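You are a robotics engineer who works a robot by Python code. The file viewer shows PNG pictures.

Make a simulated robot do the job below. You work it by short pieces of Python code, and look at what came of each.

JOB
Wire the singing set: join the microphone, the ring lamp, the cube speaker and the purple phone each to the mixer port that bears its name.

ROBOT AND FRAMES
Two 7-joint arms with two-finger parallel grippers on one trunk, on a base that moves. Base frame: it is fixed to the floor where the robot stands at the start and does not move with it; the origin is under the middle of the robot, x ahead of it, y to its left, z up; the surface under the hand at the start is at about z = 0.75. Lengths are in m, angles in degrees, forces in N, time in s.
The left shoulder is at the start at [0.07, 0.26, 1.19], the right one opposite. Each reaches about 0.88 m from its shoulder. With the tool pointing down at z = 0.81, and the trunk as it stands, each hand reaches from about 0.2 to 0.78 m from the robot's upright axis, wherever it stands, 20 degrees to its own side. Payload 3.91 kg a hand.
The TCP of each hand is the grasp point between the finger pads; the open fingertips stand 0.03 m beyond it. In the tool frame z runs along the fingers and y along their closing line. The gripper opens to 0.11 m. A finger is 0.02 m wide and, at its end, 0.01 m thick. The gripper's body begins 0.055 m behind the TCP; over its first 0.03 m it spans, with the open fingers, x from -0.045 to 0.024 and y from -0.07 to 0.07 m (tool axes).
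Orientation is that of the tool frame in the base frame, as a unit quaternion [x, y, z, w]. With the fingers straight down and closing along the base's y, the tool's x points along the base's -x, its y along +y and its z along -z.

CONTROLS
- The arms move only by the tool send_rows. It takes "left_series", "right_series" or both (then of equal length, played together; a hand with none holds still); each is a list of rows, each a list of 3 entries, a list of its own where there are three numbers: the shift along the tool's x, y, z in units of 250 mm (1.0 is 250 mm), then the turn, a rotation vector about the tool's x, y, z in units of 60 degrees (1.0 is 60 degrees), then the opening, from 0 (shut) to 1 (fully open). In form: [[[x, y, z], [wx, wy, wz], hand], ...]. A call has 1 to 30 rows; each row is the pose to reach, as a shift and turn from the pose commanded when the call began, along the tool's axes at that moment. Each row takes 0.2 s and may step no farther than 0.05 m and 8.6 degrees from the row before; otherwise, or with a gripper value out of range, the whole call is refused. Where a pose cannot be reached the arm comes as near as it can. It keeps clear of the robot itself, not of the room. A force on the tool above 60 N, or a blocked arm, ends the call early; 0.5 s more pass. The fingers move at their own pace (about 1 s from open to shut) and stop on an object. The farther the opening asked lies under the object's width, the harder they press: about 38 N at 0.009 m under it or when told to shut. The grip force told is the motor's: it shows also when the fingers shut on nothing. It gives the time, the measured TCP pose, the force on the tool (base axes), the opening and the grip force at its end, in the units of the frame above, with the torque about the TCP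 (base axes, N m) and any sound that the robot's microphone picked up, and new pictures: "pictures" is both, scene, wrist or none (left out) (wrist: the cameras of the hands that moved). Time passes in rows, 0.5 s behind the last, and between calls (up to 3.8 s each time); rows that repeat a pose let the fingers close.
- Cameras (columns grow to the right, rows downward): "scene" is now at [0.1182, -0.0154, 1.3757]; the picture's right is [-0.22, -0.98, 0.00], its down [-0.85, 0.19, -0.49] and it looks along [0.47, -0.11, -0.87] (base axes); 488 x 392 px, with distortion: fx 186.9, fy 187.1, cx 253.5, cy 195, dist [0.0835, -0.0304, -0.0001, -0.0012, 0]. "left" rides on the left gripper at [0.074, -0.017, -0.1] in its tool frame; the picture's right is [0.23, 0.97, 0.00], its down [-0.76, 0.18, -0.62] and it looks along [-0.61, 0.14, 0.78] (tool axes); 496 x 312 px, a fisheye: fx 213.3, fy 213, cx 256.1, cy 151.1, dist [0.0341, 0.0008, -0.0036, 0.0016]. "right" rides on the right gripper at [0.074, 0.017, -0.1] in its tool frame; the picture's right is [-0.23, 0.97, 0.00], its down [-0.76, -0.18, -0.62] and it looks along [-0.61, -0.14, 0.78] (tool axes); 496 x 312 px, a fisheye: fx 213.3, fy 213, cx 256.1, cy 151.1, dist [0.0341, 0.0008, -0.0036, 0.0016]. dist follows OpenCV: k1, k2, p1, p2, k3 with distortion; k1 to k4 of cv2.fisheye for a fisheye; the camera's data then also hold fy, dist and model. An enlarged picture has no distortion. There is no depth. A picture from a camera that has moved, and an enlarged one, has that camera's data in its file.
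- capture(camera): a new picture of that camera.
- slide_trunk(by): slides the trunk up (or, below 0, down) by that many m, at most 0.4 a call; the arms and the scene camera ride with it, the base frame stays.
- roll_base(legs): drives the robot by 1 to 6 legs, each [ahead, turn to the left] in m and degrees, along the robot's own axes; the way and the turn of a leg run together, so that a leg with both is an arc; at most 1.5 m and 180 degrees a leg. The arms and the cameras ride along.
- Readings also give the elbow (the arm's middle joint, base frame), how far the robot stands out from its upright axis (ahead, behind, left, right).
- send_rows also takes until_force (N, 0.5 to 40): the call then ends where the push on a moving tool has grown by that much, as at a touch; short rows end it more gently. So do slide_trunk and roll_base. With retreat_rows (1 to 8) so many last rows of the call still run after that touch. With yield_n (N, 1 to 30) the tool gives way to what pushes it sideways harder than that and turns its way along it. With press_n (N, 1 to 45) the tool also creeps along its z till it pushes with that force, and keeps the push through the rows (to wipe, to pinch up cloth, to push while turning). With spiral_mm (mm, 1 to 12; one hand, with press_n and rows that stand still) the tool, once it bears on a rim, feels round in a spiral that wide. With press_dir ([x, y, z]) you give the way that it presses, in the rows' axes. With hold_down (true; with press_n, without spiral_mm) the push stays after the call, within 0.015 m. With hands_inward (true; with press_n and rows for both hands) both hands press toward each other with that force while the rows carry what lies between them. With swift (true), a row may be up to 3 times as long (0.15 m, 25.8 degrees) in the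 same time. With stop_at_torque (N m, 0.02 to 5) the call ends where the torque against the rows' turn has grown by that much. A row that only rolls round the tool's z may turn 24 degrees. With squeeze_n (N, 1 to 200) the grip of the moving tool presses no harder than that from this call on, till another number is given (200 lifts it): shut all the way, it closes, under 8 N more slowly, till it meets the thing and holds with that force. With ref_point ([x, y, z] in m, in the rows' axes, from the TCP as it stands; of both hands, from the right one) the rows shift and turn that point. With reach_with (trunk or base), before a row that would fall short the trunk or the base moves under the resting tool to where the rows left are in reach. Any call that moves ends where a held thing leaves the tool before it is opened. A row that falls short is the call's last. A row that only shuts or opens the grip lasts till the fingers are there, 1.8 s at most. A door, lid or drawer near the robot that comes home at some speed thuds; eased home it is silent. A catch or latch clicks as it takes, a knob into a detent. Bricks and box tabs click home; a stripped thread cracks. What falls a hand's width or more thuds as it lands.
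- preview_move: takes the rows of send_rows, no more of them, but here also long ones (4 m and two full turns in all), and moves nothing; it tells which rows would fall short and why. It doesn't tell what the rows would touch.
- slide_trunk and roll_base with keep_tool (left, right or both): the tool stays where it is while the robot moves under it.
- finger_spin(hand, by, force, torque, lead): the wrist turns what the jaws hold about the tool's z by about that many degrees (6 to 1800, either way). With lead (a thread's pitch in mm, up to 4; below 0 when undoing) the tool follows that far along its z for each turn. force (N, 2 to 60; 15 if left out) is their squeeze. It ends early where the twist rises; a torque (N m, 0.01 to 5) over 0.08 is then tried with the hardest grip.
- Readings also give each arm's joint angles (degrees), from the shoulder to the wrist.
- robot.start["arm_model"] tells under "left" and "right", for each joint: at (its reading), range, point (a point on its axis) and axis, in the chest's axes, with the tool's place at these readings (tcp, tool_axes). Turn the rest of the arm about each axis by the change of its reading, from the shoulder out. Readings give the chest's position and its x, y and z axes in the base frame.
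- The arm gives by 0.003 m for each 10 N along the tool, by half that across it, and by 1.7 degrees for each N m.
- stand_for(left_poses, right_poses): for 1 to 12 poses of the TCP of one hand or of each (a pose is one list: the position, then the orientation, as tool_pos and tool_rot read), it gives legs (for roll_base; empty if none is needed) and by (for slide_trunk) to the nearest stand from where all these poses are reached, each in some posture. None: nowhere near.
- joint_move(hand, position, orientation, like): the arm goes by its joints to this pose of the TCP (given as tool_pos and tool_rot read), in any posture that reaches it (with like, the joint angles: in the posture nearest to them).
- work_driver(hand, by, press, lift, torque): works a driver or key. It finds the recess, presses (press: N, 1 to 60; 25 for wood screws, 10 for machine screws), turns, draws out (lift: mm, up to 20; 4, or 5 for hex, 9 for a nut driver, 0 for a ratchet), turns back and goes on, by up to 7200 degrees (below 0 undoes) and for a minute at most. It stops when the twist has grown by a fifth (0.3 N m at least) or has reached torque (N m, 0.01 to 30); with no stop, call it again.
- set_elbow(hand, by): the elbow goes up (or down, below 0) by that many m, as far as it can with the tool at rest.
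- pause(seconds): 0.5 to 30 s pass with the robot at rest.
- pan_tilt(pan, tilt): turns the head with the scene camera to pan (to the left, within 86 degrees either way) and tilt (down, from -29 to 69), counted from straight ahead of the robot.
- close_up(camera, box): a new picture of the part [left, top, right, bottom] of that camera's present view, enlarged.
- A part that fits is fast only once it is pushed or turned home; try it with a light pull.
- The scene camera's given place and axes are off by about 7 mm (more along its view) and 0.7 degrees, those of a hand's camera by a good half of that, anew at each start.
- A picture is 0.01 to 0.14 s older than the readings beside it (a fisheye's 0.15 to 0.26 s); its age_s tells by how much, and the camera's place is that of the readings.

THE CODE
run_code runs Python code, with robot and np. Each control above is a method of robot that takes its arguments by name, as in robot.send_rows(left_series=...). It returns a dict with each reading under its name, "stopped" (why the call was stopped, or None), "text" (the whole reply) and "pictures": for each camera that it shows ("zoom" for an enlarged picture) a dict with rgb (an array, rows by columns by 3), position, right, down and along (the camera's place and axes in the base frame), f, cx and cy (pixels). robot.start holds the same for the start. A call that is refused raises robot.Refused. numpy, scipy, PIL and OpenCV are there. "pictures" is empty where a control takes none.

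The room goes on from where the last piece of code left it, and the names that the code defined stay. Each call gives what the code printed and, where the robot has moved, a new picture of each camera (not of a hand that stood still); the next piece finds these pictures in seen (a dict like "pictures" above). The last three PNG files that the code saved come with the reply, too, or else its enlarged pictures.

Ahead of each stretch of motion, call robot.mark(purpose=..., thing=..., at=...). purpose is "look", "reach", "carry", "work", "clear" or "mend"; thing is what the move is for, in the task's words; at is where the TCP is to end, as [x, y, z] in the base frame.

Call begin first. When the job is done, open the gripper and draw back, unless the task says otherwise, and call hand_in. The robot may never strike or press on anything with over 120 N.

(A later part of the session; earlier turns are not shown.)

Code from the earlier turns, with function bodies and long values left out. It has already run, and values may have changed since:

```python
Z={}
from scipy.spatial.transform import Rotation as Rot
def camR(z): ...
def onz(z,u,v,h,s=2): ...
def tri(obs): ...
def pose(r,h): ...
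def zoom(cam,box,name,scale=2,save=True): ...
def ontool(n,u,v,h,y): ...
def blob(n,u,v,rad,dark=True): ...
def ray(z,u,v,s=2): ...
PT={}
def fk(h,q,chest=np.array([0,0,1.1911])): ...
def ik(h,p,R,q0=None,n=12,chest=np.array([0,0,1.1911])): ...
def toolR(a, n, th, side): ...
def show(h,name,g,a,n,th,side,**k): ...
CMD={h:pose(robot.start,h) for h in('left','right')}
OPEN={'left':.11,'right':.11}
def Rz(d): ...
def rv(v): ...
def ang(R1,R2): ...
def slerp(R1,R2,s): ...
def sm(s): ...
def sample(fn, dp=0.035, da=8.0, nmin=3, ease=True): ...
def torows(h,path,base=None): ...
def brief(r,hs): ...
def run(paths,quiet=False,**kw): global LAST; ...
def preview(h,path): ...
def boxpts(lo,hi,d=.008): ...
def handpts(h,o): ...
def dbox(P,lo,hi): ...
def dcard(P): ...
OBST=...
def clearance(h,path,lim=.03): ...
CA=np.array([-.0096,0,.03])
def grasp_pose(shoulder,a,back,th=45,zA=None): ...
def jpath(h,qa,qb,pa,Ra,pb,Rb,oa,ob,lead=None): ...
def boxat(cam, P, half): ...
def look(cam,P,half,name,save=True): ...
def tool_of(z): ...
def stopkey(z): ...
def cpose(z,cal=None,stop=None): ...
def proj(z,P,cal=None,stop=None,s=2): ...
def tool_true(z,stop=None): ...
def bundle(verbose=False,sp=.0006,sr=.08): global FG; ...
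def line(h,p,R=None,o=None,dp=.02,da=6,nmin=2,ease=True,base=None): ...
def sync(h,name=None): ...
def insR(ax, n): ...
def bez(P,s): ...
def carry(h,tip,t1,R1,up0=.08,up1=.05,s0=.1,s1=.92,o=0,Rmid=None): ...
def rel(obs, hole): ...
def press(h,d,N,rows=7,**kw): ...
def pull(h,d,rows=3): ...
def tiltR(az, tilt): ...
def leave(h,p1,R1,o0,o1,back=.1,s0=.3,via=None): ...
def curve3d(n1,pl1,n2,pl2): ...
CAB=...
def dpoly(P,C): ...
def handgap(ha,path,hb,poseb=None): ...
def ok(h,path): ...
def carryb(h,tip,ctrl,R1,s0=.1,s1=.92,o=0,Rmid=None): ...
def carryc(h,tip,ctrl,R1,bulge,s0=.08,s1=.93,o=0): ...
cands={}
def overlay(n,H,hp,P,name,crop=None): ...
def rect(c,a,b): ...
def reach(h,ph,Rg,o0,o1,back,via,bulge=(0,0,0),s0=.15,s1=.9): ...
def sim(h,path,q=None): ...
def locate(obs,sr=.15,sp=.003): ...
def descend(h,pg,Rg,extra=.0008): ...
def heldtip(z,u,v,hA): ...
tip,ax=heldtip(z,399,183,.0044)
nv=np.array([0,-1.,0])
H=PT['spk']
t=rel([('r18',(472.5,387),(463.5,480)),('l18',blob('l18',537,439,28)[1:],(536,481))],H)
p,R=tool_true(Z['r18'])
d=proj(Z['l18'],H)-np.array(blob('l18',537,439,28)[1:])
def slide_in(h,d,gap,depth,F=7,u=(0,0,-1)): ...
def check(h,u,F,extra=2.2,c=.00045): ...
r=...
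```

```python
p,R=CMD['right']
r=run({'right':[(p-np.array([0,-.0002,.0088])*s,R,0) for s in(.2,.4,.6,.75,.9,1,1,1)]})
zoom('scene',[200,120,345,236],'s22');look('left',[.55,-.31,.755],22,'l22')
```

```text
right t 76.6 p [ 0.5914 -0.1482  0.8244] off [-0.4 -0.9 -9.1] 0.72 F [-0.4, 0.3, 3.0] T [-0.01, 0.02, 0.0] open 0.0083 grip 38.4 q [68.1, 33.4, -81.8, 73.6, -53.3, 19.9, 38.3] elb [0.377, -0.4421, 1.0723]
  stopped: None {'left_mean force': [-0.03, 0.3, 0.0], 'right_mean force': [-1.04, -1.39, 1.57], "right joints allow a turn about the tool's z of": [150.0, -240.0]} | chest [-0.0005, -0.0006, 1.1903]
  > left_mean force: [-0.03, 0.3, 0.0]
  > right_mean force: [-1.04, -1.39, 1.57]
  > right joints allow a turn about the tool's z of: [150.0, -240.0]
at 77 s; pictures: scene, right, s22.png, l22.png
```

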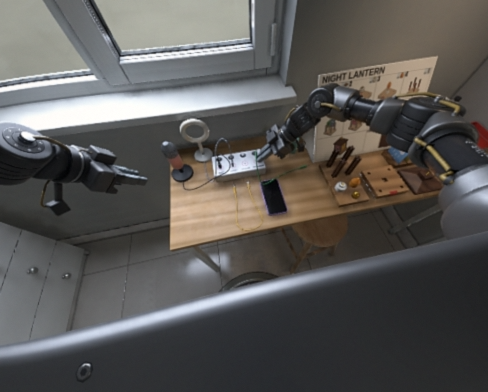

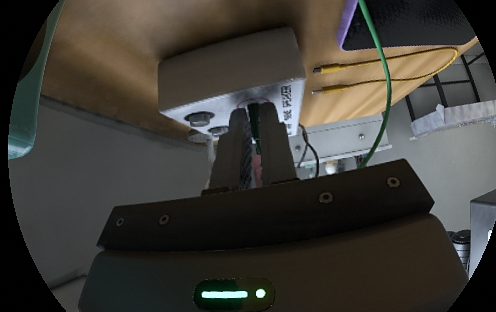

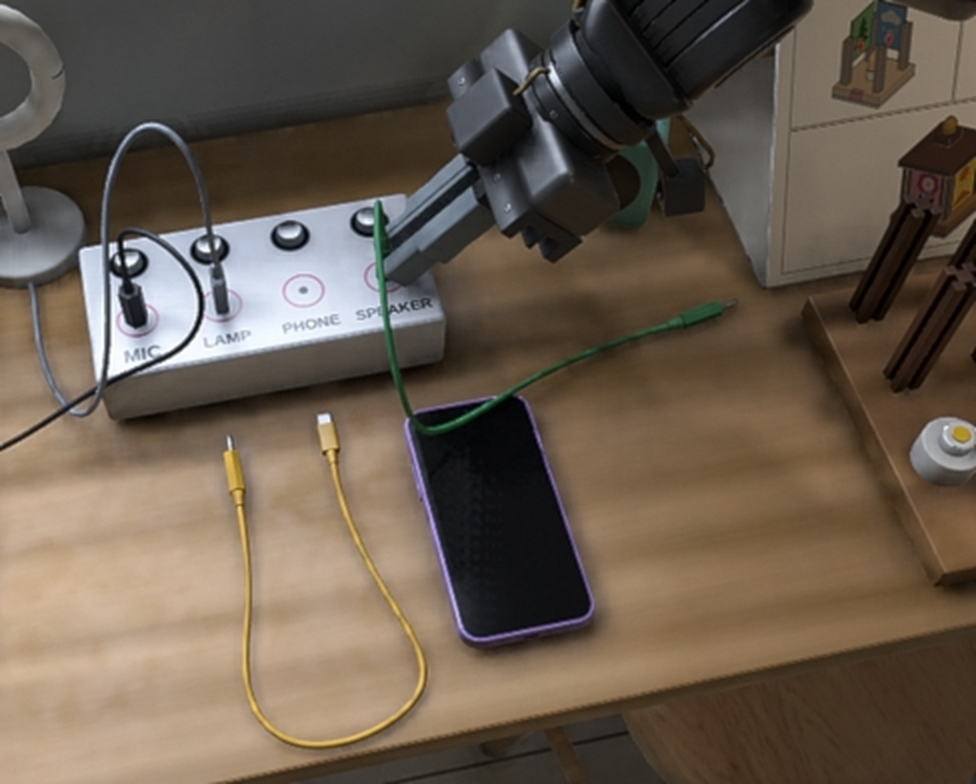

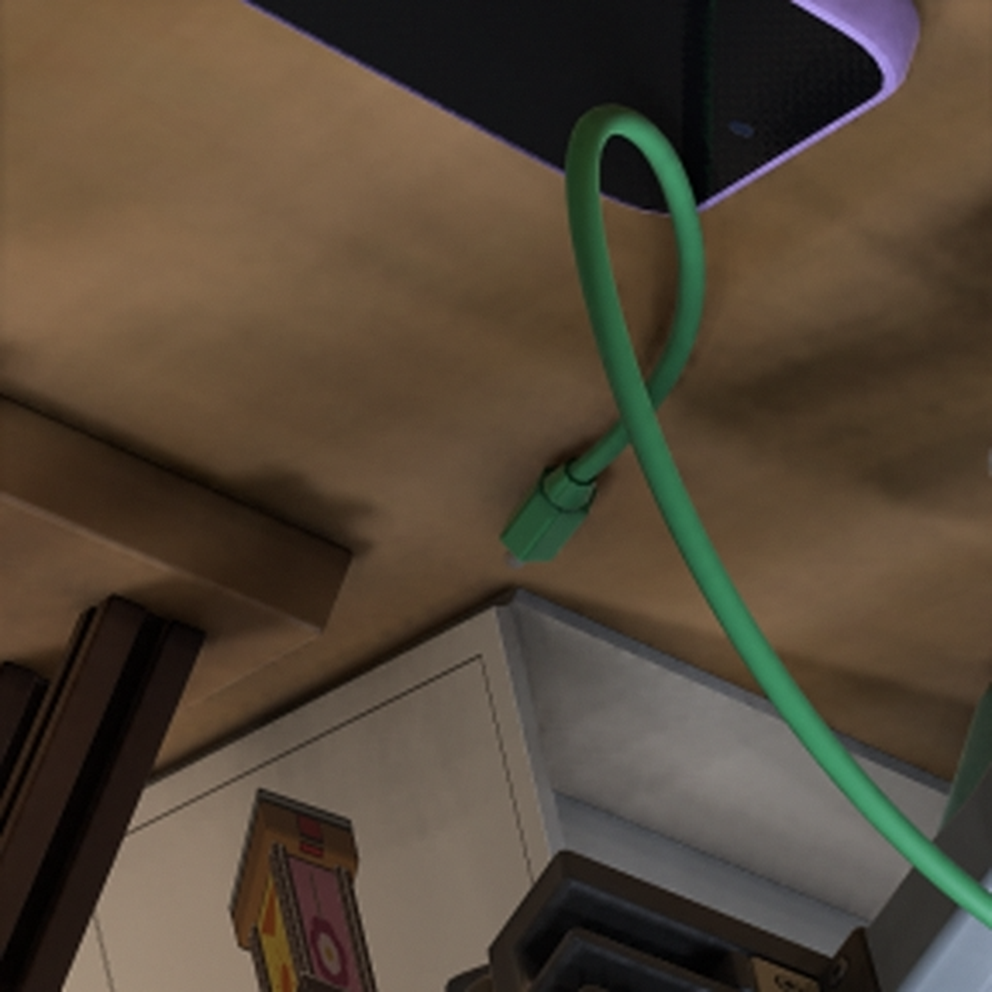

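```python
g2t,e=tri([('s22',738,301),('l22',513,563)]);print(g2t,e,onz(Z['s22'],738,301,.7547));g2b,e=tri([('s22',668,325),('l22',584,473)]);print(g2b,e,onz(Z['s22'],668,325,.7547))
look('left',[.53,-.16,.82],45,'l23');look('right',[.51,-.17,.8],110,'r23')
```

```text
[ 0.5582 -0.3404  0.7506] [np.float64(0.3), np.float64(0.3)] [ 0.555  -0.3381  0.7547]
[ 0.5493 -0.2922  0.7513] [np.float64(0.0), np.float64(0.0)] [ 0.547  -0.2907  0.7547]
at 77 s; pictures: l23.png, r23.png
```

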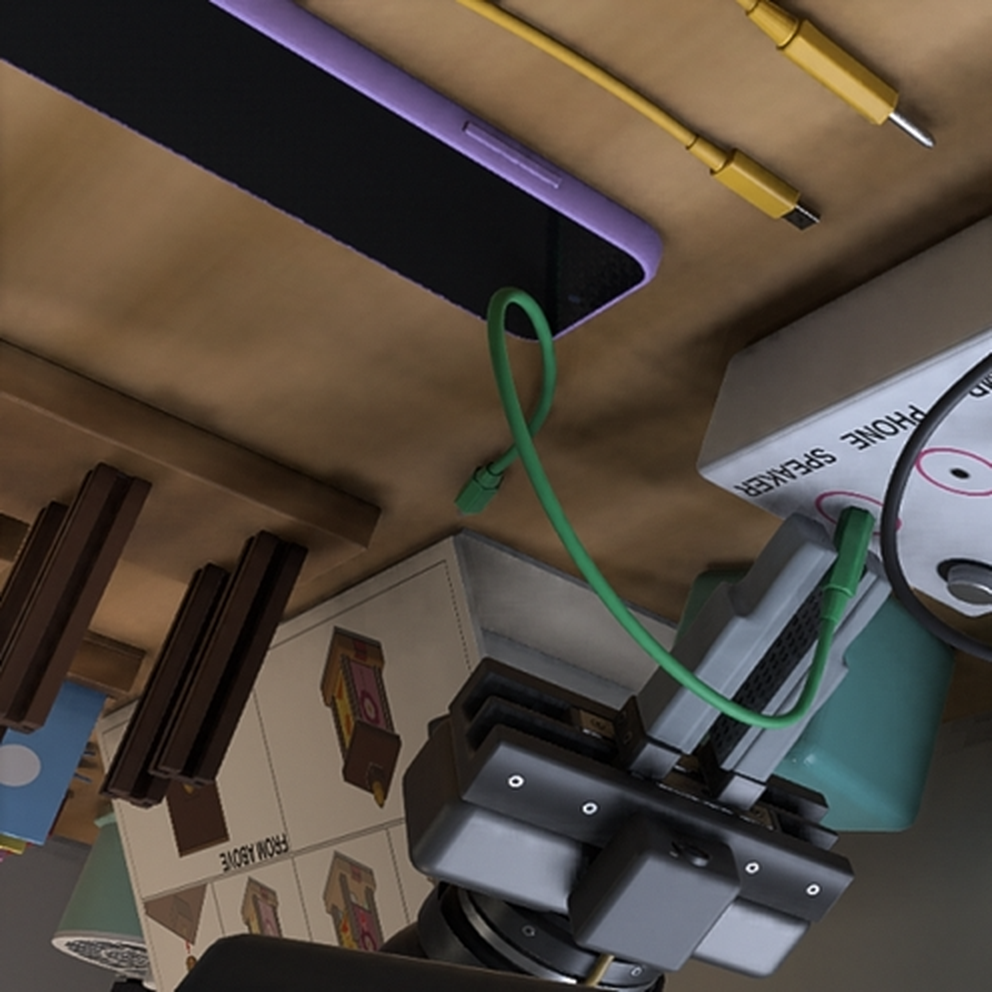

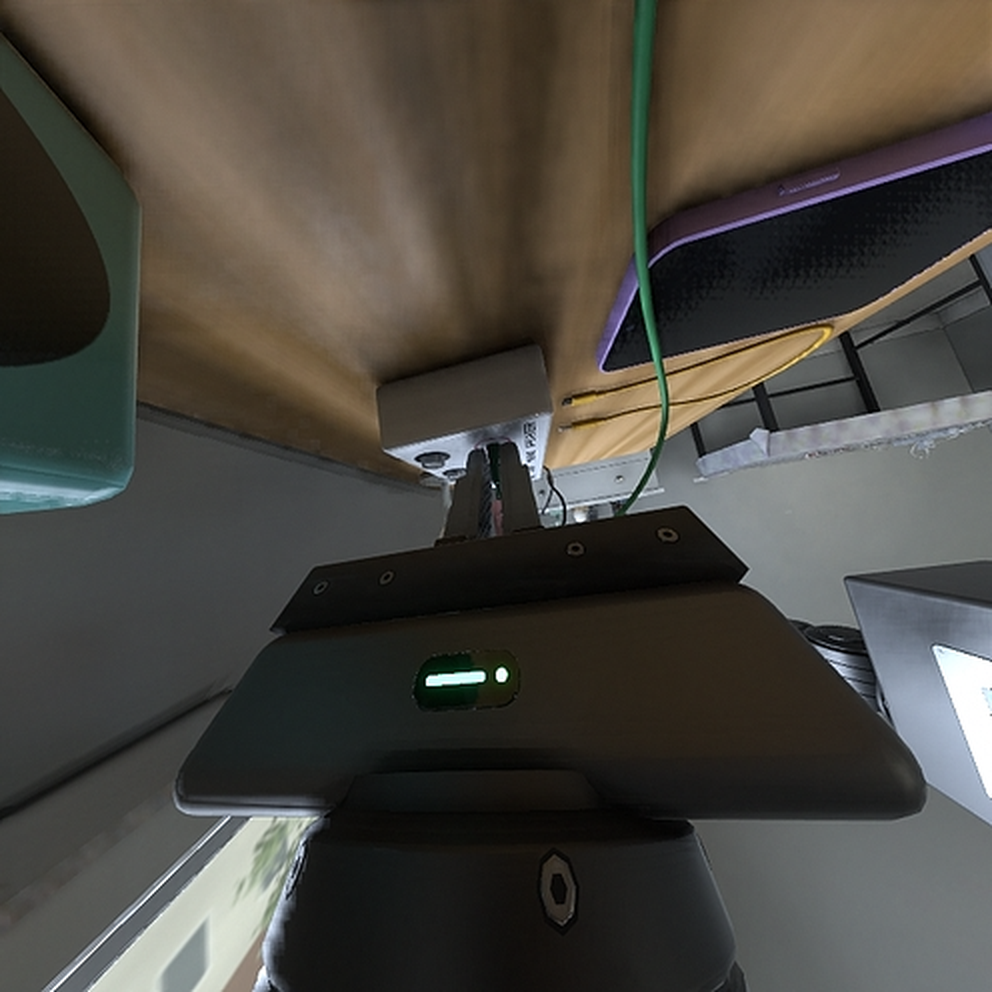

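```python
curve3d('s22',[(379,204),(384,270),(390,340),(402,395),(420,427),(470,414),(520,385),(590,353)],'l23',[(832,615),(818,680),(775,722),(700,688),(620,610),(555,515),(512,420),(496,330),(512,296),(538,320),(547,370),(535,425),(500,462)])
```

```text
(379, 204) []
(384, 270) [array([ 0.541, -0.113,  0.859])]
(390, 340) [array([ 0.51 , -0.11 ,  0.842])]
(402, 395) [array([ 0.49 , -0.112,  0.819]), array([ 0.498, -0.114,  0.807])]
(420, 427) [array([ 0.485, -0.121,  0.792]), array([ 0.489, -0.122,  0.786])]
(470, 414) [array([ 0.495, -0.152,  0.781]), array([ 0.502, -0.155,  0.769])]
(520, 385) [array([ 0.51 , -0.185,  0.778]), array([ 0.52 , -0.19 ,  0.761])]
(590, 353) [array([ 0.533, -0.236,  0.762]), array([ 0.539, -0.24 ,  0.752])]
at 77 s; pictures: none, as the robot has not moved
```

```python
CAB.append(np.array([[.591,-.125,.83],[.585,-.122,.855],[.565,-.117,.866],[.541,-.113,.859],[.51,-.11,.842],[.492,-.112,.815],[.487,-.121,.79],[.5,-.155,.77],[.52,-.19,.761]]))
OBST['grcable']=lambda P:dpoly(P,CAB[1]);OBST['grplug']=lambda P:dbox(P,[.586,-.13,.79],[.596,-.12,.83])
g2t=np.array([.5555,-.3385,.7547]);g2a=np.array([.168,-.986,0])
CMD['right']=(np.array([.5909,-.1487,.8246]),CMD['right'][1])
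pS,RS=CMD['right']
for th in(45,55,65):
    pg,Rg=grasp_pose(g2t-g2a*.0138,g2a,.0035+.0192*np.sin(np.radians(th)),th=th,zA=.7502);ph=pg+[0,0,.03]
    print('th',th,pg,'rot',ang(RS,Rg));clearance('right',[(pg,Rg,.026)],.06)
    for s in ik('right',pg,Rg,n=8)[:8:2]: print('   ',round(s[0]),np.round(s[1]),s[2])
    print(robot.stand_for(right_poses=[list(map(float,pg))+list(map(float,Rot.from_matrix(Rg).as_quat()))])['text'])
    for az in(180,160,135):
        Ri=toolR([0,0,-1],[np.cos(np.radians(az)),np.sin(np.radians(az)),0],th,1);tipT=Rg.T@(g2t-pg)
        pi=PT['in']-[0,0,.014]-Ri@tipT;print('  az',az,round(ang(Rg,Ri)),end=' ');clearance('right',[(pi,Ri,.009),(pi+[0,0,.02],Ri,.009)],.05)
        for s in ik('right',pi,Ri,n=5)[:1]: print('      ',round(s[0]),np.round(s[1]),s[2])
```

```text
th 45 [ 0.5479 -0.2938  0.7782] rot 91.12389113099802
clearance {('fing', 'table'): (0.0002, 0), ('fing', 'spk'): (0.0537, 0), ('fing', 'card'): (0.0416, 0), ('body', 'table'): (0.0353, 0), ('body', 'mixer'): (0.0377, 0), ('body', 'knobs'): (0.0458, 0), ('body', 'spk'): (0.0178, 0), ('body', 'phone'): (0.044, 0), ('body', 'grcable'): (0.0264, 0), ('body', 'grplug'): (0.0337, 0)}
legs: []
by: 0.0
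  az 180 126 clearance {('fing', 'spk'): (0.0044, 0), ('body', 'card'): (0.0278, 0)}
       37 [ 62.  44. -73.  99. -47. -50. 115.] [ 0.3321 -0.5009  1.0594]
  az 160 138 clearance {('fing', 'spk'): (0.0044, 0)}
       31 [ 31.  19. -37.  98.  35. -84.  20.] [ 0.2779 -0.3663  0.8919]
  az 135 155 clearance {('fing', 'spk'): (0.0044, 0), ('body', 'sill'): (0.0196, 1), ('cam', 'grcable'): (0.007, 0), ('cam', 'grplug'): (0.0372, 0)}
       15 [  44.   21.  -50.   89.   -1. -100.   82.] [ 0.3333 -0.3765  0.9438]
th 55 [ 0.5484 -0.2967  0.7803] rot 81.20021595522516
clearance {('fing', 'table'): (0.0002, 0), ('fing', 'spk'): (0.0537, 0), ('fing', 'card'): (0.0413, 0), ('body', 'table'): (0.0495, 0), ('body', 'mixer'): (0.0574, 0), ('body', 'spk'): (0.017, 0), ('body', 'phone'): (0.0577, 0), ('body', 'grcable'): (0.0547, 0), ('body', 'grplug'): (0.0549, 0)}
    9 [  90.    7. -138.   81.  -74.   -7.   67.] [ 0.4478 -0.2876  1.1685]
    9 [  90.    7. -138.   81.  -74.   -7.   67.] [ 0.4478 -0.2876  1.1685]
legs: []
by: 0.0
  az 180 126 clearance {('fing', 'spk'): (0.0044, 0), ('body', 'card'): (0.0371, 0), ('body', 'posts'): (0.05, 0)}
       41 [ 32.  38. -41. 103. -20. -59.  70.] [ 0.2551 -0.4775  0.9411]
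  az 160 138 clearance {('fing', 'spk'): (0.0044, 0)}
       37 [ 37.  30. -58. 100.  32. -78.  44.] [ 0.2872 -0.4293  0.93  ]
  az 135 155 clearance {('fing', 'spk'): (0.0044, 0), ('body', 'sill'): (0.0297, 1), ('body', 'spk'): (0.0481, 0), ('cam', 'mixer'): (0.0406, 0), ('cam', 'knobs'): (0.0468, 0), ('cam', 'grcable'): (0.0035, 1), ('cam', 'grplug'): (0.0112, 0)}
       15 [  50.   25.  -68.   89.    0. -100.   95.] [ 0.35   -0.3966  0.9744]
th 65 [ 0.549  -0.3004  0.7814] rot 71.29380975112535
clearance {('fing', 'table'): (0.0002, 0), ('fing', 'spk'): (0.0537, 0), ('fing', 'card'): (0.0411, 0), ('body', 'spk'): (0.0164, 0)}
    9 [  88.   18. -126.   83.  -75.  -11.   59.] [ 0.437  -0.352   1.1618]
legs: []
by: 0.0
  az 180 126 clearance {('fing', 'spk'): (0.0044, 0), ('body', 'card'): (0.0374, 0), ('body', 'posts'): (0.0404, 0)}
       41 [ 41.  45. -69. 103.  15. -53.  63.] [ 0.2665 -0.5066  0.9798]
  az 160 138 clearance {('fing', 'spk'): (0.0044, 0), ('body', 'spk'): (0.0423, 0), ('body', 'grcable'): (0.0461, 0), ('cam', 'mixer'): (0.047, 0), ('cam', 'phone'): (0.0458, 0), ('cam', 'grcable'): (0.0412, 0)}
       35 [  67.   38. -106.  100.    9.  -80.  103.] [ 0.3605 -0.4672  1.0616]
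  az 135 155 clearance {('fing', 'spk'): (0.0044, 0), ('body', 'sill'): (0.0387, 1), ('body', 'spk'): (0.0383, 0), ('body', 'grcable'): (0.0242, 0), ('body', 'grplug'): (0.0479, 0), ('cam', 'mixer'): (0.0101, 0), ('cam', 'knobs'): (0.0324, 0), ('cam', 'grcable'): (0.007, 1), ('cam', 'grplug'): (0.006, 1)}
       14 [  58.   26.  -85.   87.   -1. -101.  108.] [ 0.3708 -0.3976  1.0051]
at 77 s; pictures: scene
```

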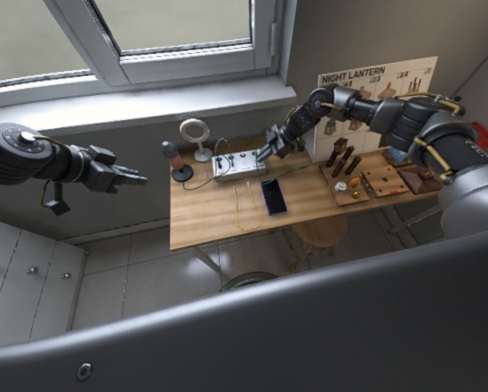

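```python
C=[onz(Z['s_spk'],u,v,.826) for u,v in((335,144),(549,168),(530,323),(304,288))];print(C)
e1=(C[0]-C[3]+C[1]-C[2]);e1/=np.linalg.norm(e1);e2=np.cross([0,0,1],e1);cc=np.mean(C,0);print(e1,cc,np.linalg.norm(C[0]-C[3]),np.linalg.norm(C[0]-C[1]))
OBST['spk']=lambda P:dbox(np.c_[(P-cc)@e1,(P-cc)@e2,P[:,2]],[-.036,-.036,.74],[.036,.036,.829])
for th in(55,60,65):
    pg,Rg=grasp_pose(g2t-g2a*.0138,g2a,.0035+.0192*np.sin(np.radians(th)),th=th,zA=.7502);ph=pg+[0,0,.03]
    path=[(pS,RS,.022)]*3+reach('right',ph,Rg,.022,.026,.09,[ph+[-.005,0,.06]],(0,0,0),s0=.1,s1=.92);cands[th]=(path,pg,Rg)
    tipT=Rg.T@(g2t-pg);Ri=toolR([0,0,-1],[-1,.1,0],th,1);t1=PT['in']+[0,0,.006]
    CMD['right']=(pg,Rg);p2=carryc('right',tipT,[g2t+[0,.01,.08],t1+[-.06,0,.05],t1+[0,0,.025],t1],Ri,np.zeros(3));CMD['right']=(pS,RS)
    o=sim('right',path+[(pg,Rg,0)]+p2)
    print(th,len(path),ok('right',path+[(pg,Rg,.026)])[:150],np.round(o[len(path)][0]),o[len(path)][2],np.round(o[-1][0]),o[-1][2]);clearance('right',path[5:],.04);clearance('right',[(p,R,.009) for p,R,_ in p2[1:]],.04)
    print('  whole:',ok('right',path[3::2]+[(pg,Rg,.026)]+p2[1::2]+[(p2[-1][0]-[0,0,.03],Ri,0)])[:200])
```

```text
[array([ 0.7163, -0.2621,  0.826 ]), array([ 0.6893, -0.3288,  0.826 ]), array([ 0.6231, -0.2994,  0.826 ]), array([ 0.654 , -0.2331,  0.826 ])]
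[ 0.9108 -0.4129  0.    ] [ 0.6707 -0.2808  0.826 ] 0.06873779497664649 0.07196228425224561
55 18 every row is in reach [  87.   10. -130.   79.  -81.  -12.   64.] 3.430352127391974e-16 [  81.   43. -107.  105.  -29.  -59.  130.] 3.2644866772835364e-16
clearance {('fing', 'grcable'): (0.0369, 0), ('fing', 'grplug'): (0.0336, 0), ('fing', 'table'): (0.0302, 12), ('body', 'spk'): (0.0388, 12)}
clearance {('fing', 'table'): (0.0252, 0), ('body', 'spk'): (0.0355, 0), ('fing', 'spk'): (0.0224, 19)}
  whole: every row is in reach
60 17 every row is in reach [  86.   15. -124.   81.  -80.  -14.   61.] 1.9579056242665092e-16 [  76.   45. -108.  105.  -10.  -63.  114.] 1.3201741869404031e-15
clearance {('fing', 'grcable'): (0.0386, 0), ('fing', 'grplug'): (0.0353, 0), ('fing', 'table'): (0.0302, 11), ('body', 'spk'): (0.0387, 11)}
clearance {('fing', 'table'): (0.0252, 0), ('body', 'spk'): (0.0353, 0), ('fing', 'spk'): (0.0224, 19)}
  whole: every row is in reach
65 16 every row is in reach [  85.   20. -118.   82.  -80.  -15.   56.] 2.0422617749534347e-16 [  71.   45. -110.  105.   15.  -65.   93.] 9.848518916852188e-16
clearance {('fing', 'grplug'): (0.0373, 0), ('fing', 'table'): (0.0302, 10), ('body', 'spk'): (0.0388, 10)}
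clearance {('fing', 'table'): (0.0252, 0), ('body', 'spk'): (0.035, 0), ('fing', 'spk'): (0.0224, 19)}
  whole: every row is in reach
at 77 s; pictures: scene
```

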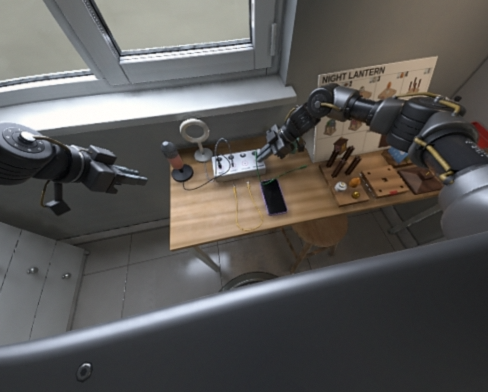

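```python
path,pg,Rg=cands[60]
robot.mark(purpose='clear',thing="green lead's plug in the SPEAKER port",at=pS.tolist())
r=run({'right':path[:1]},quiet=True)
robot.mark(purpose='reach',thing="green lead's free plug",at=pg.tolist())
r=run({'right':path[3:]})
look('right',g2t-g2a*.024,42,'r24');look('right',[.56,-.35,.76],70,'r24b');look('left',[.59,-.1,.80],26,'l24')
```

```text
right t 80.7 p [ 0.5489 -0.2971  0.8141] off [0.2 1.4 3.1] 0.83 F [0.1, 0.2, -0.9] T [-0.01, 0.04, -0.01] open 0.0262 grip 0.0 q [95.2, 12.1, -133.9, 87.4, -75.5, -5.3, 65.8] elb [0.4449, -0.3182, 1.2003]
  stopped: None {"right joints allow a turn about the tool's z of": [110.0, -240.0]} | chest [0.0, -0.001, 1.1845]
  > right joints allow a turn about the tool's z of: [110.0, -240.0]
at 81 s; pictures: scene, right, r24.png, r24b.png, l24.png
```

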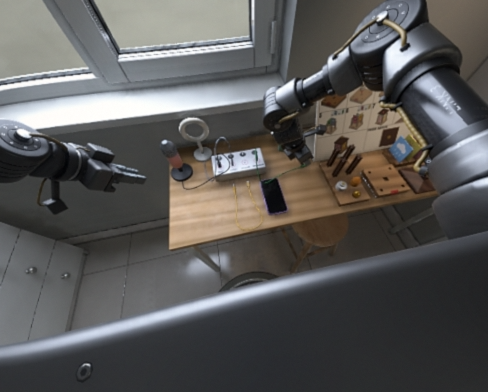

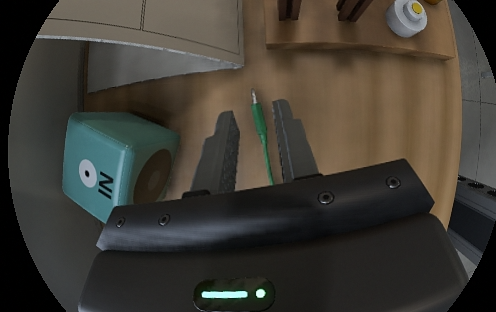

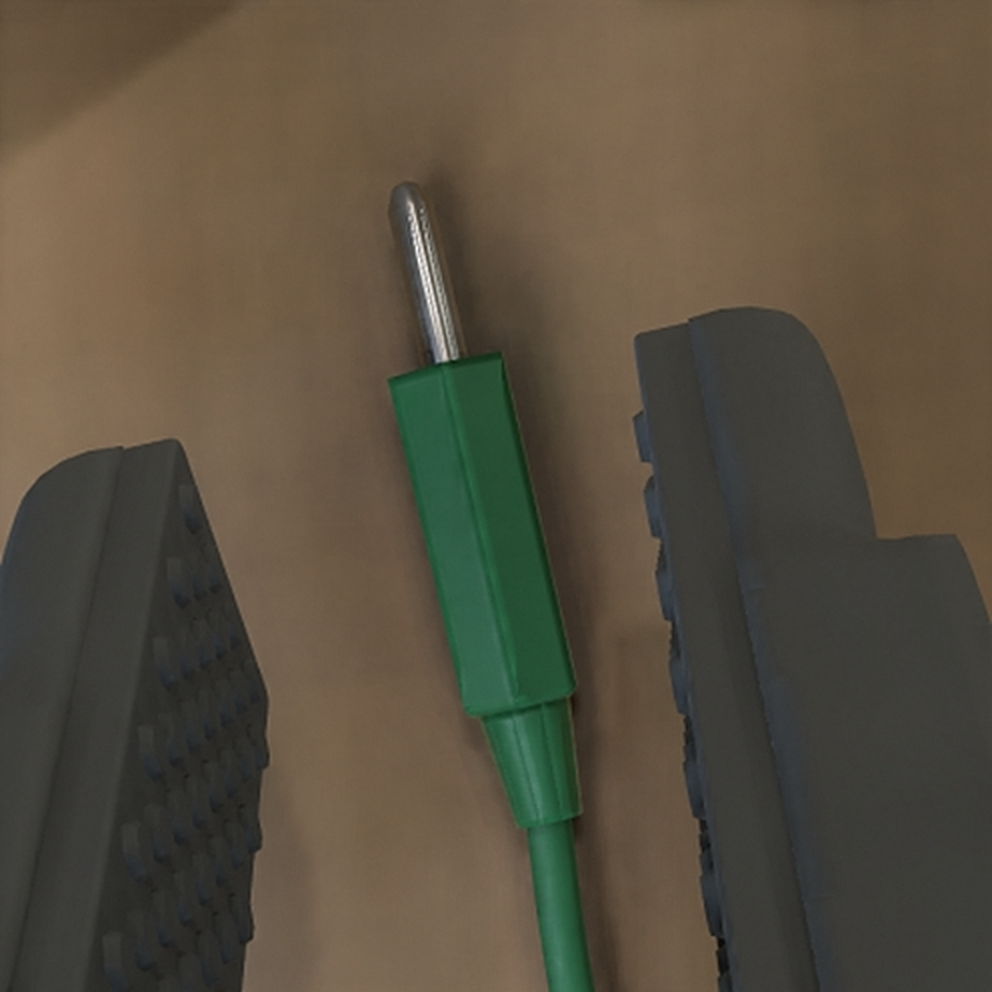

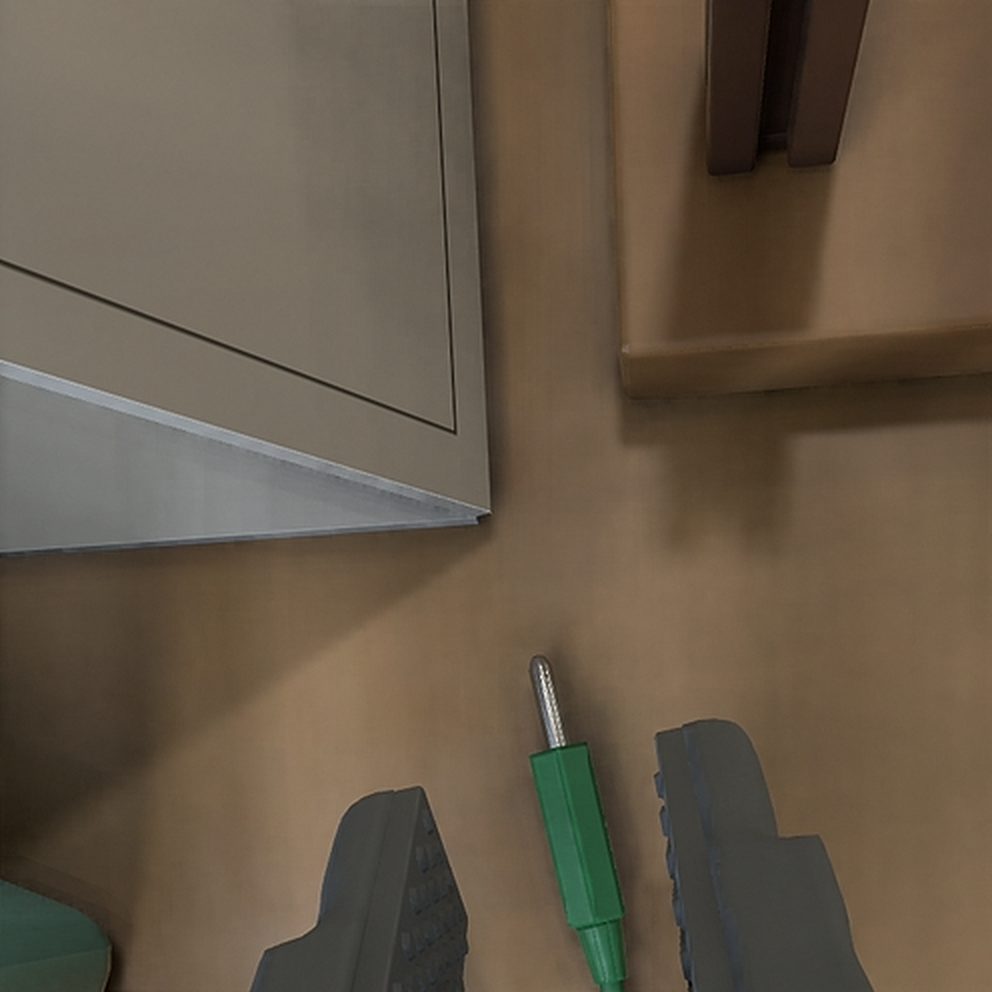

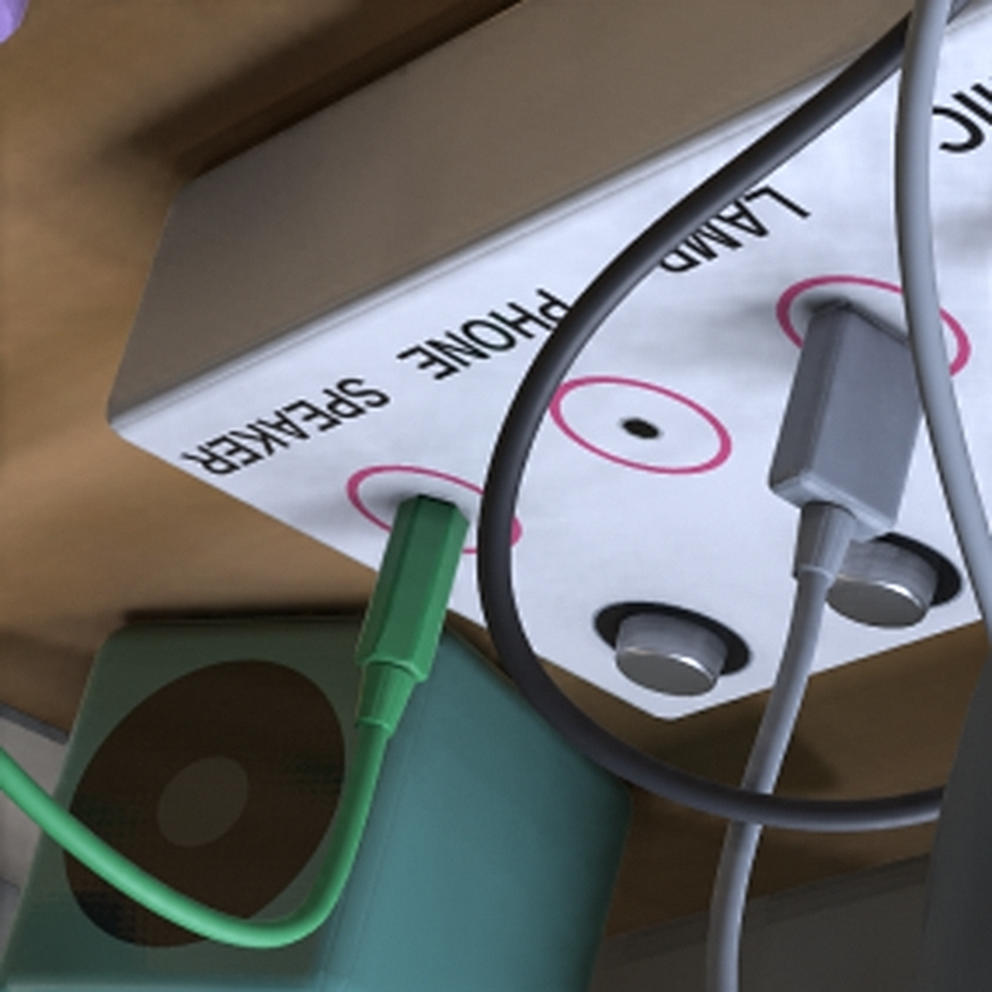

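```python
look('right',PT['in'],36,'r24c')
z=Z['r24c'];print(proj(z,PT['in']))
z=Z['r24'];print(np.linalg.norm(onz(z,405,185,.7547)-onz(z,553,820,.7547)),np.linalg.norm(onz(Z['r16'],413,226,.7547)-onz(Z['r16'],521,797,.7547)),tool_true(z)[0],CMD['right'][0])
```

```text
[592.1299 461.6866]
0.04870746806877195 0.04803972346586302 [ 0.5494 -0.2984  0.8141] [ 0.5487 -0.2985  0.811 ]
at 81 s; pictures: r24c.png
```

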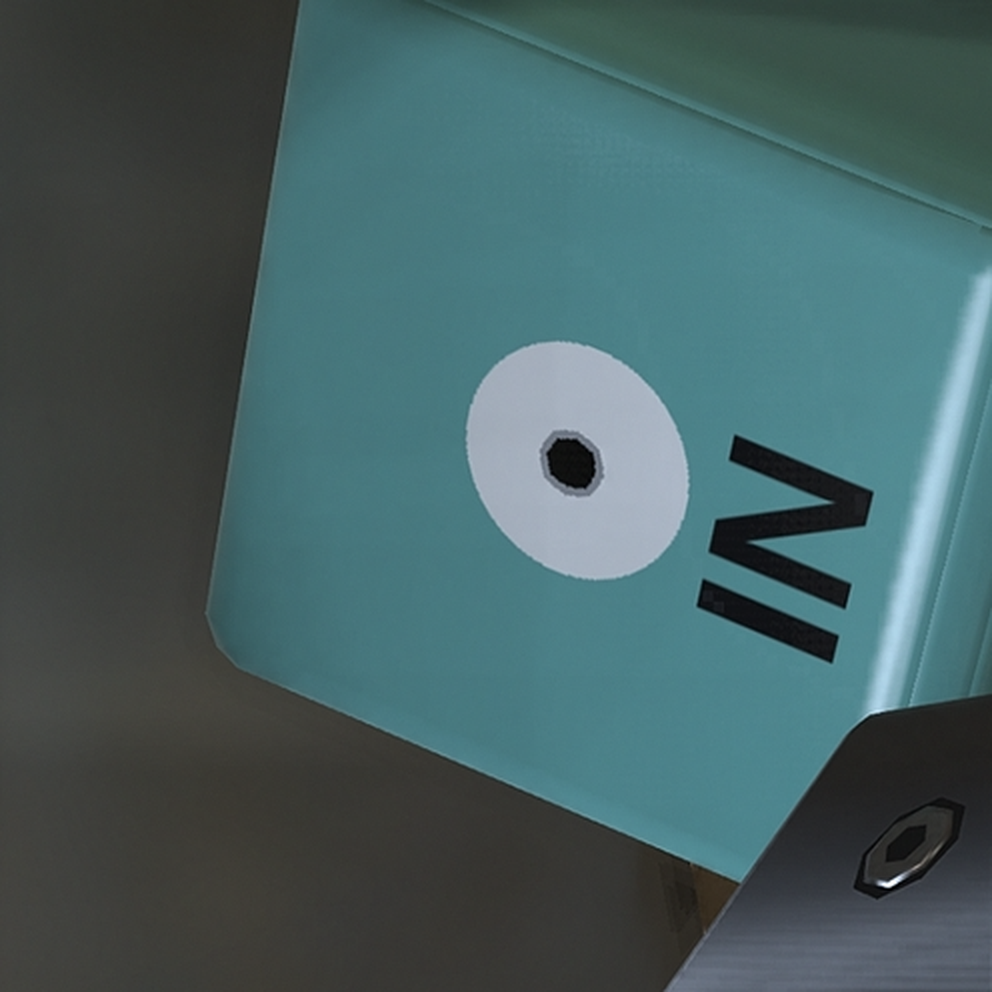

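```python
locate([('r24c',572,462,PT['in']),('r24b',484,518,PT['card_c'])])
z=Z['r24'];t_,b_=onz(z,405,185,.7547),onz(z,553,820,.7547);print(t_,b_,np.linalg.norm(t_-b_),tool_true(z)[0])
a=(t_-b_)/np.linalg.norm(t_-b_);CMD['right']=tool_true(z)
pg,Rg=grasp_pose(t_-a*.0138,a,.0203,th=60,zA=.7502);print(pg)
r=descend('right',pg,Rg,extra=.0015)
p,R=CMD['right'];r=run({'right':[(p+[0,0,.0002],R,0)]})
look('right',t_-a*.02,42,'r25');look('right',[.56,-.35,.76],70,'r25b');look('right',PT['in'],36,'r25c')
```

```text
stop offset mm [-0.94  0.08 -0.71] [-0.05  0.01  0.07] res mm [ 0.05  0.07 -0.05 -0.09]
[ 0.5561 -0.3393  0.7547] [ 0.5466 -0.2917  0.7547] 0.04851799130040182 [ 0.5484 -0.2984  0.8134]
[ 0.5482 -0.2993  0.781 ]
right t 83.4 p [ 0.548  -0.2973  0.7808] off [0. 0. 0.] 0.0 F [0.1, -0.3, 0.1] T [0.01, 0.01, -0.01] open 0.0262 grip 0.0 q [91.5, 11.8, -134.8, 84.9, -72.8, -8.7, 64.4] elb [0.4473, -0.3167, 1.1722]
  stopped: stopped in row 10 (right hand): the force on the tool changed by as much as was asked; the commanded pose now lies on the row's line, as far along as the tool got {"right joints allow a turn about the tool's z of": [110.0, -240.0], 'stopped in row 10 (right hand)': "the force on the tool changed by as much as was asked; the commanded pose now lies on the row's line, as far along as the tool got"} | chest [0.0005, 0.0, 1.184]
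  > right joints allow a turn about the tool's z of: [110.0, -240.0]
right t 83.9 p [ 0.548  -0.2978  0.7808] off [-0.2  1.5 -0.4] 0.36 F [1.5, -0.3, 0.2] T [-0.01, 0.0, 0.01] open 0.0086 grip 38.2 q [91.5, 11.8, -134.8, 84.9, -72.9, -8.7, 64.4] elb [0.4473, -0.3167, 1.1722]
  stopped: None {"right joints allow a turn about the tool's z of": [110.0, -240.0]} | chest [0.0006, -0.0001, 1.1841]
  > right joints allow a turn about the tool's z of: [110.0, -240.0]
at 84 s; pictures: scene, right, r25.png, r25b.png, r25c.png
```

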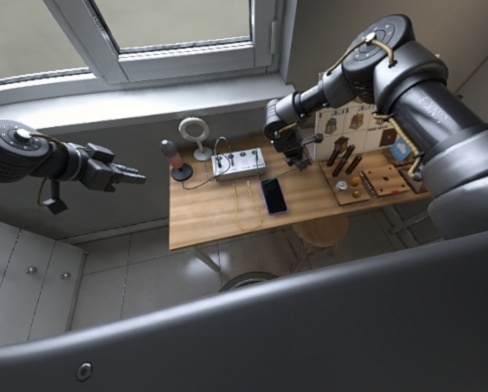

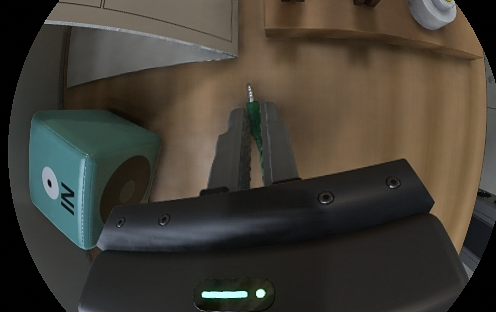

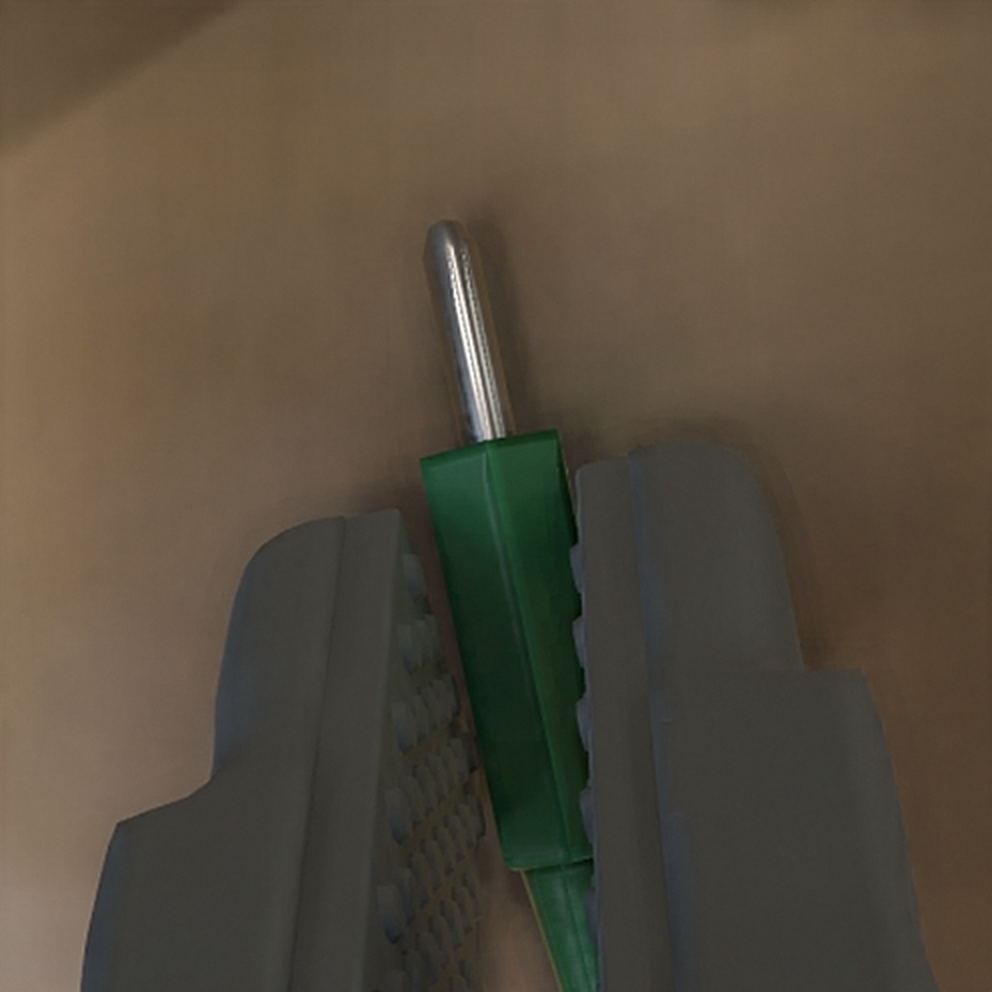

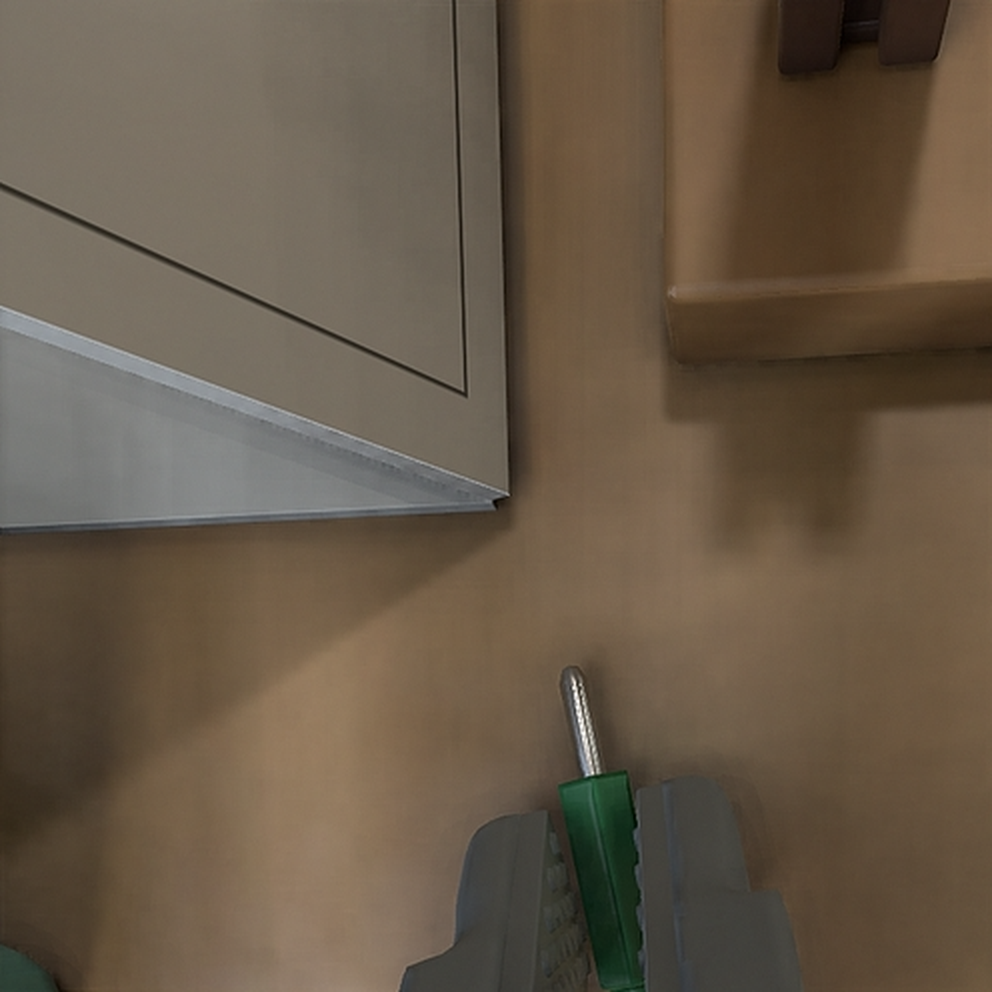

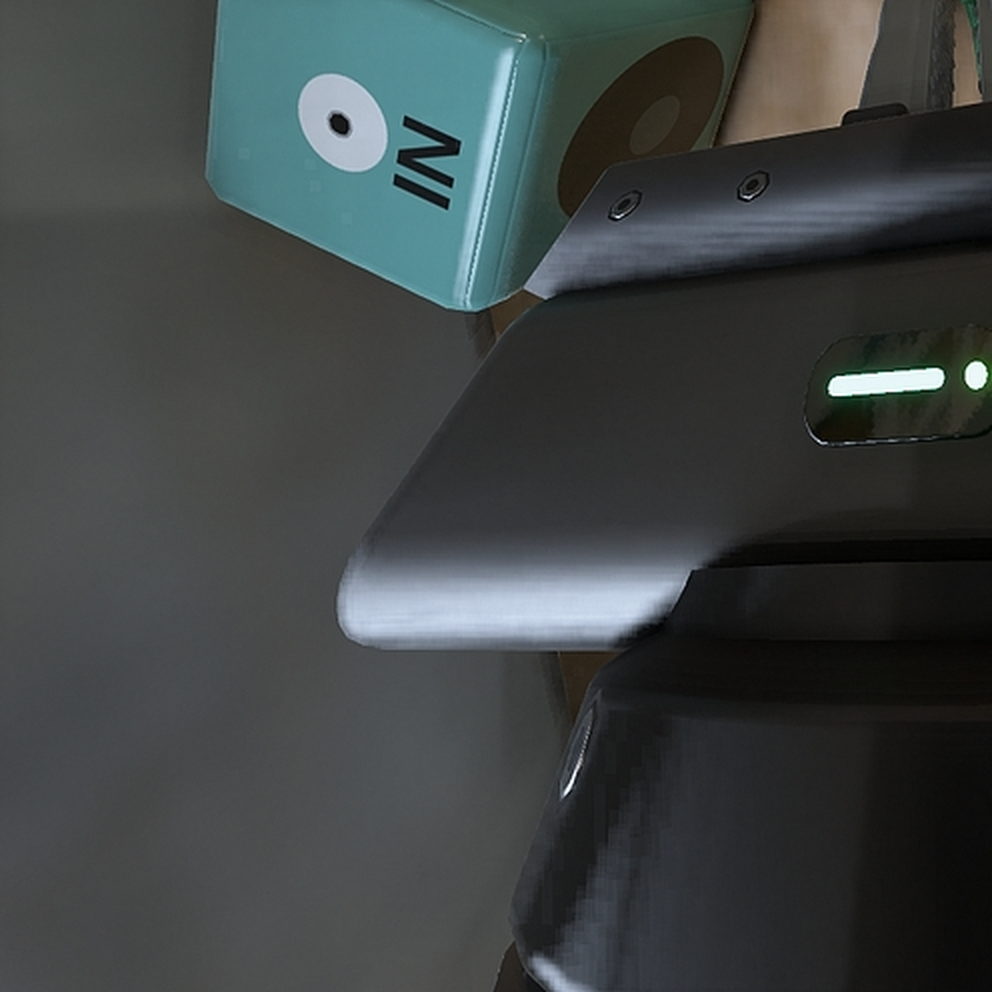

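```python
locate([('r25c',340,123,PT['in']),('r25b',501,503,PT['card_c'])])
z=Z['r25'];p0,R0=tool_true(z);print(p0,CMD['right'][0],'corner',p0+R0@CA)
tip,ax=heldtip(z,444,224,.0044);print(tip,ax)
CMD['right']=(p0,R0);tw=p0+R0@tip;H=PT['in'];t1=H+[0,0,.007]
nv=np.array([-1,.05,0]);nv/=np.linalg.norm(nv);Ri=insR(ax,nv)
path=carryc('right',tip,[tw+[0,.01,.09],t1+[-.07,0,.055],t1+[0,0,.025],t1],Ri,np.zeros(3))
for p,R,o in path[::3]: print(p+R@tip,R[:,2])
print('tip clearance',[ (k,round(min(OBST[k]((p+R@tip)[None])[0] for p,R,o in path[2:-3]),3)) for k in('spk','card')])
o=sim('right',path);print(len(path),ok('right',path+[(path[-1][0]-[0,0,.03],Ri,0)])[:150],np.round(o[-1][0]),o[-1][1])
clearance('right',[(p,R,.009) for p,R,o in path[1:]+[(path[-1][0]-[0,0,.021],Ri,0)]],.05)
```

```text
stop offset mm [-0.31 -1.95 -1.27] [-0.09  0.02  0.1 ] res mm [ 0.05  0.08 -0.07 -0.14]
[ 0.5473 -0.3002  0.7792] [ 0.5482 -0.2993  0.7812] corner [ 0.5486 -0.3069  0.7485]
[0.0215 0.0001 0.0432] [0.8626 0.     0.5059]
[ 0.5552 -0.3387  0.7614] [ 0.0987 -0.4961 -0.8626]
[ 0.5654 -0.3254  0.8134] [ 0.1372 -0.398  -0.9071]
[ 0.5835 -0.3115  0.8421] [ 0.2458 -0.2308 -0.9414]
[ 0.6031 -0.3005  0.8562] [ 0.3917 -0.0933 -0.9153]
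[ 0.6237 -0.292   0.8616] [ 0.5539 -0.0053 -0.8326]
[ 0.6449 -0.2859  0.8596] [ 0.7088  0.0203 -0.7051]
[ 0.6655 -0.2825  0.8486] [ 0.834  -0.02   -0.5515]
tip clearance [('spk', np.float64(0.025)), ('card', np.float64(0.042))]
21 every row is in reach [  82.   44. -116.  106.   -8.  -60.  116.] [ 0.3553 -0.5041  1.135 ]
clearance {('fing', 'table'): (0.0239, 0), ('fing', 'card'): (0.0466, 0), ('body', 'spk'): (0.0362, 0), ('fing', 'spk'): (0.002, 20), ('body', 'card'): (0.0439, 20), ('body', 'posts'): (0.0493, 20)}
at 84 s; pictures: scene
```

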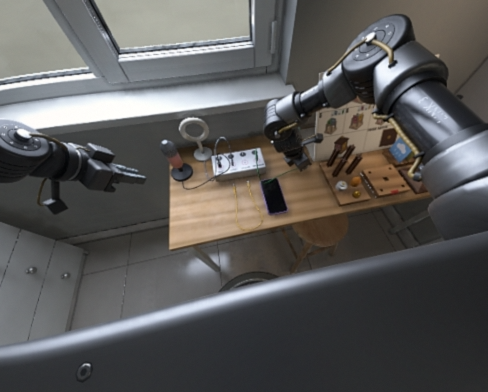

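```python
robot.mark(purpose='carry',thing="green lead's plug to the cube speaker's IN",at=(H-[0,0,.014]-Ri@tip).tolist())
r=run({'right':path})
look('right',H+[0,0,.012],42,'r26');look('left',H+[0,0,.01],18,'l26');look('scene',H+[0,0,.01],36,'s26')
```

```text
right t 88.5 p [ 0.6478 -0.2789  0.8757] off [1.6 1.9 0.2] 0.33 F [0.3, 0.3, 0.4] T [-0.01, -0.02, 0.02] open 0.0086 grip 38.5 q [81.7, 44.4, -113.8, 106.5, -11.3, -60.1, 118.1] elb [0.3563, -0.5041, 1.1304]
  stopped: None {"right joints allow a turn about the tool's z of": [190.0, -320.0]} | chest [0.0009, 0.0001, 1.1844]
  > right joints allow a turn about the tool's z of: [190.0, -320.0]
at 89 s; pictures: scene, right, r26.png, l26.png, s26.png
```

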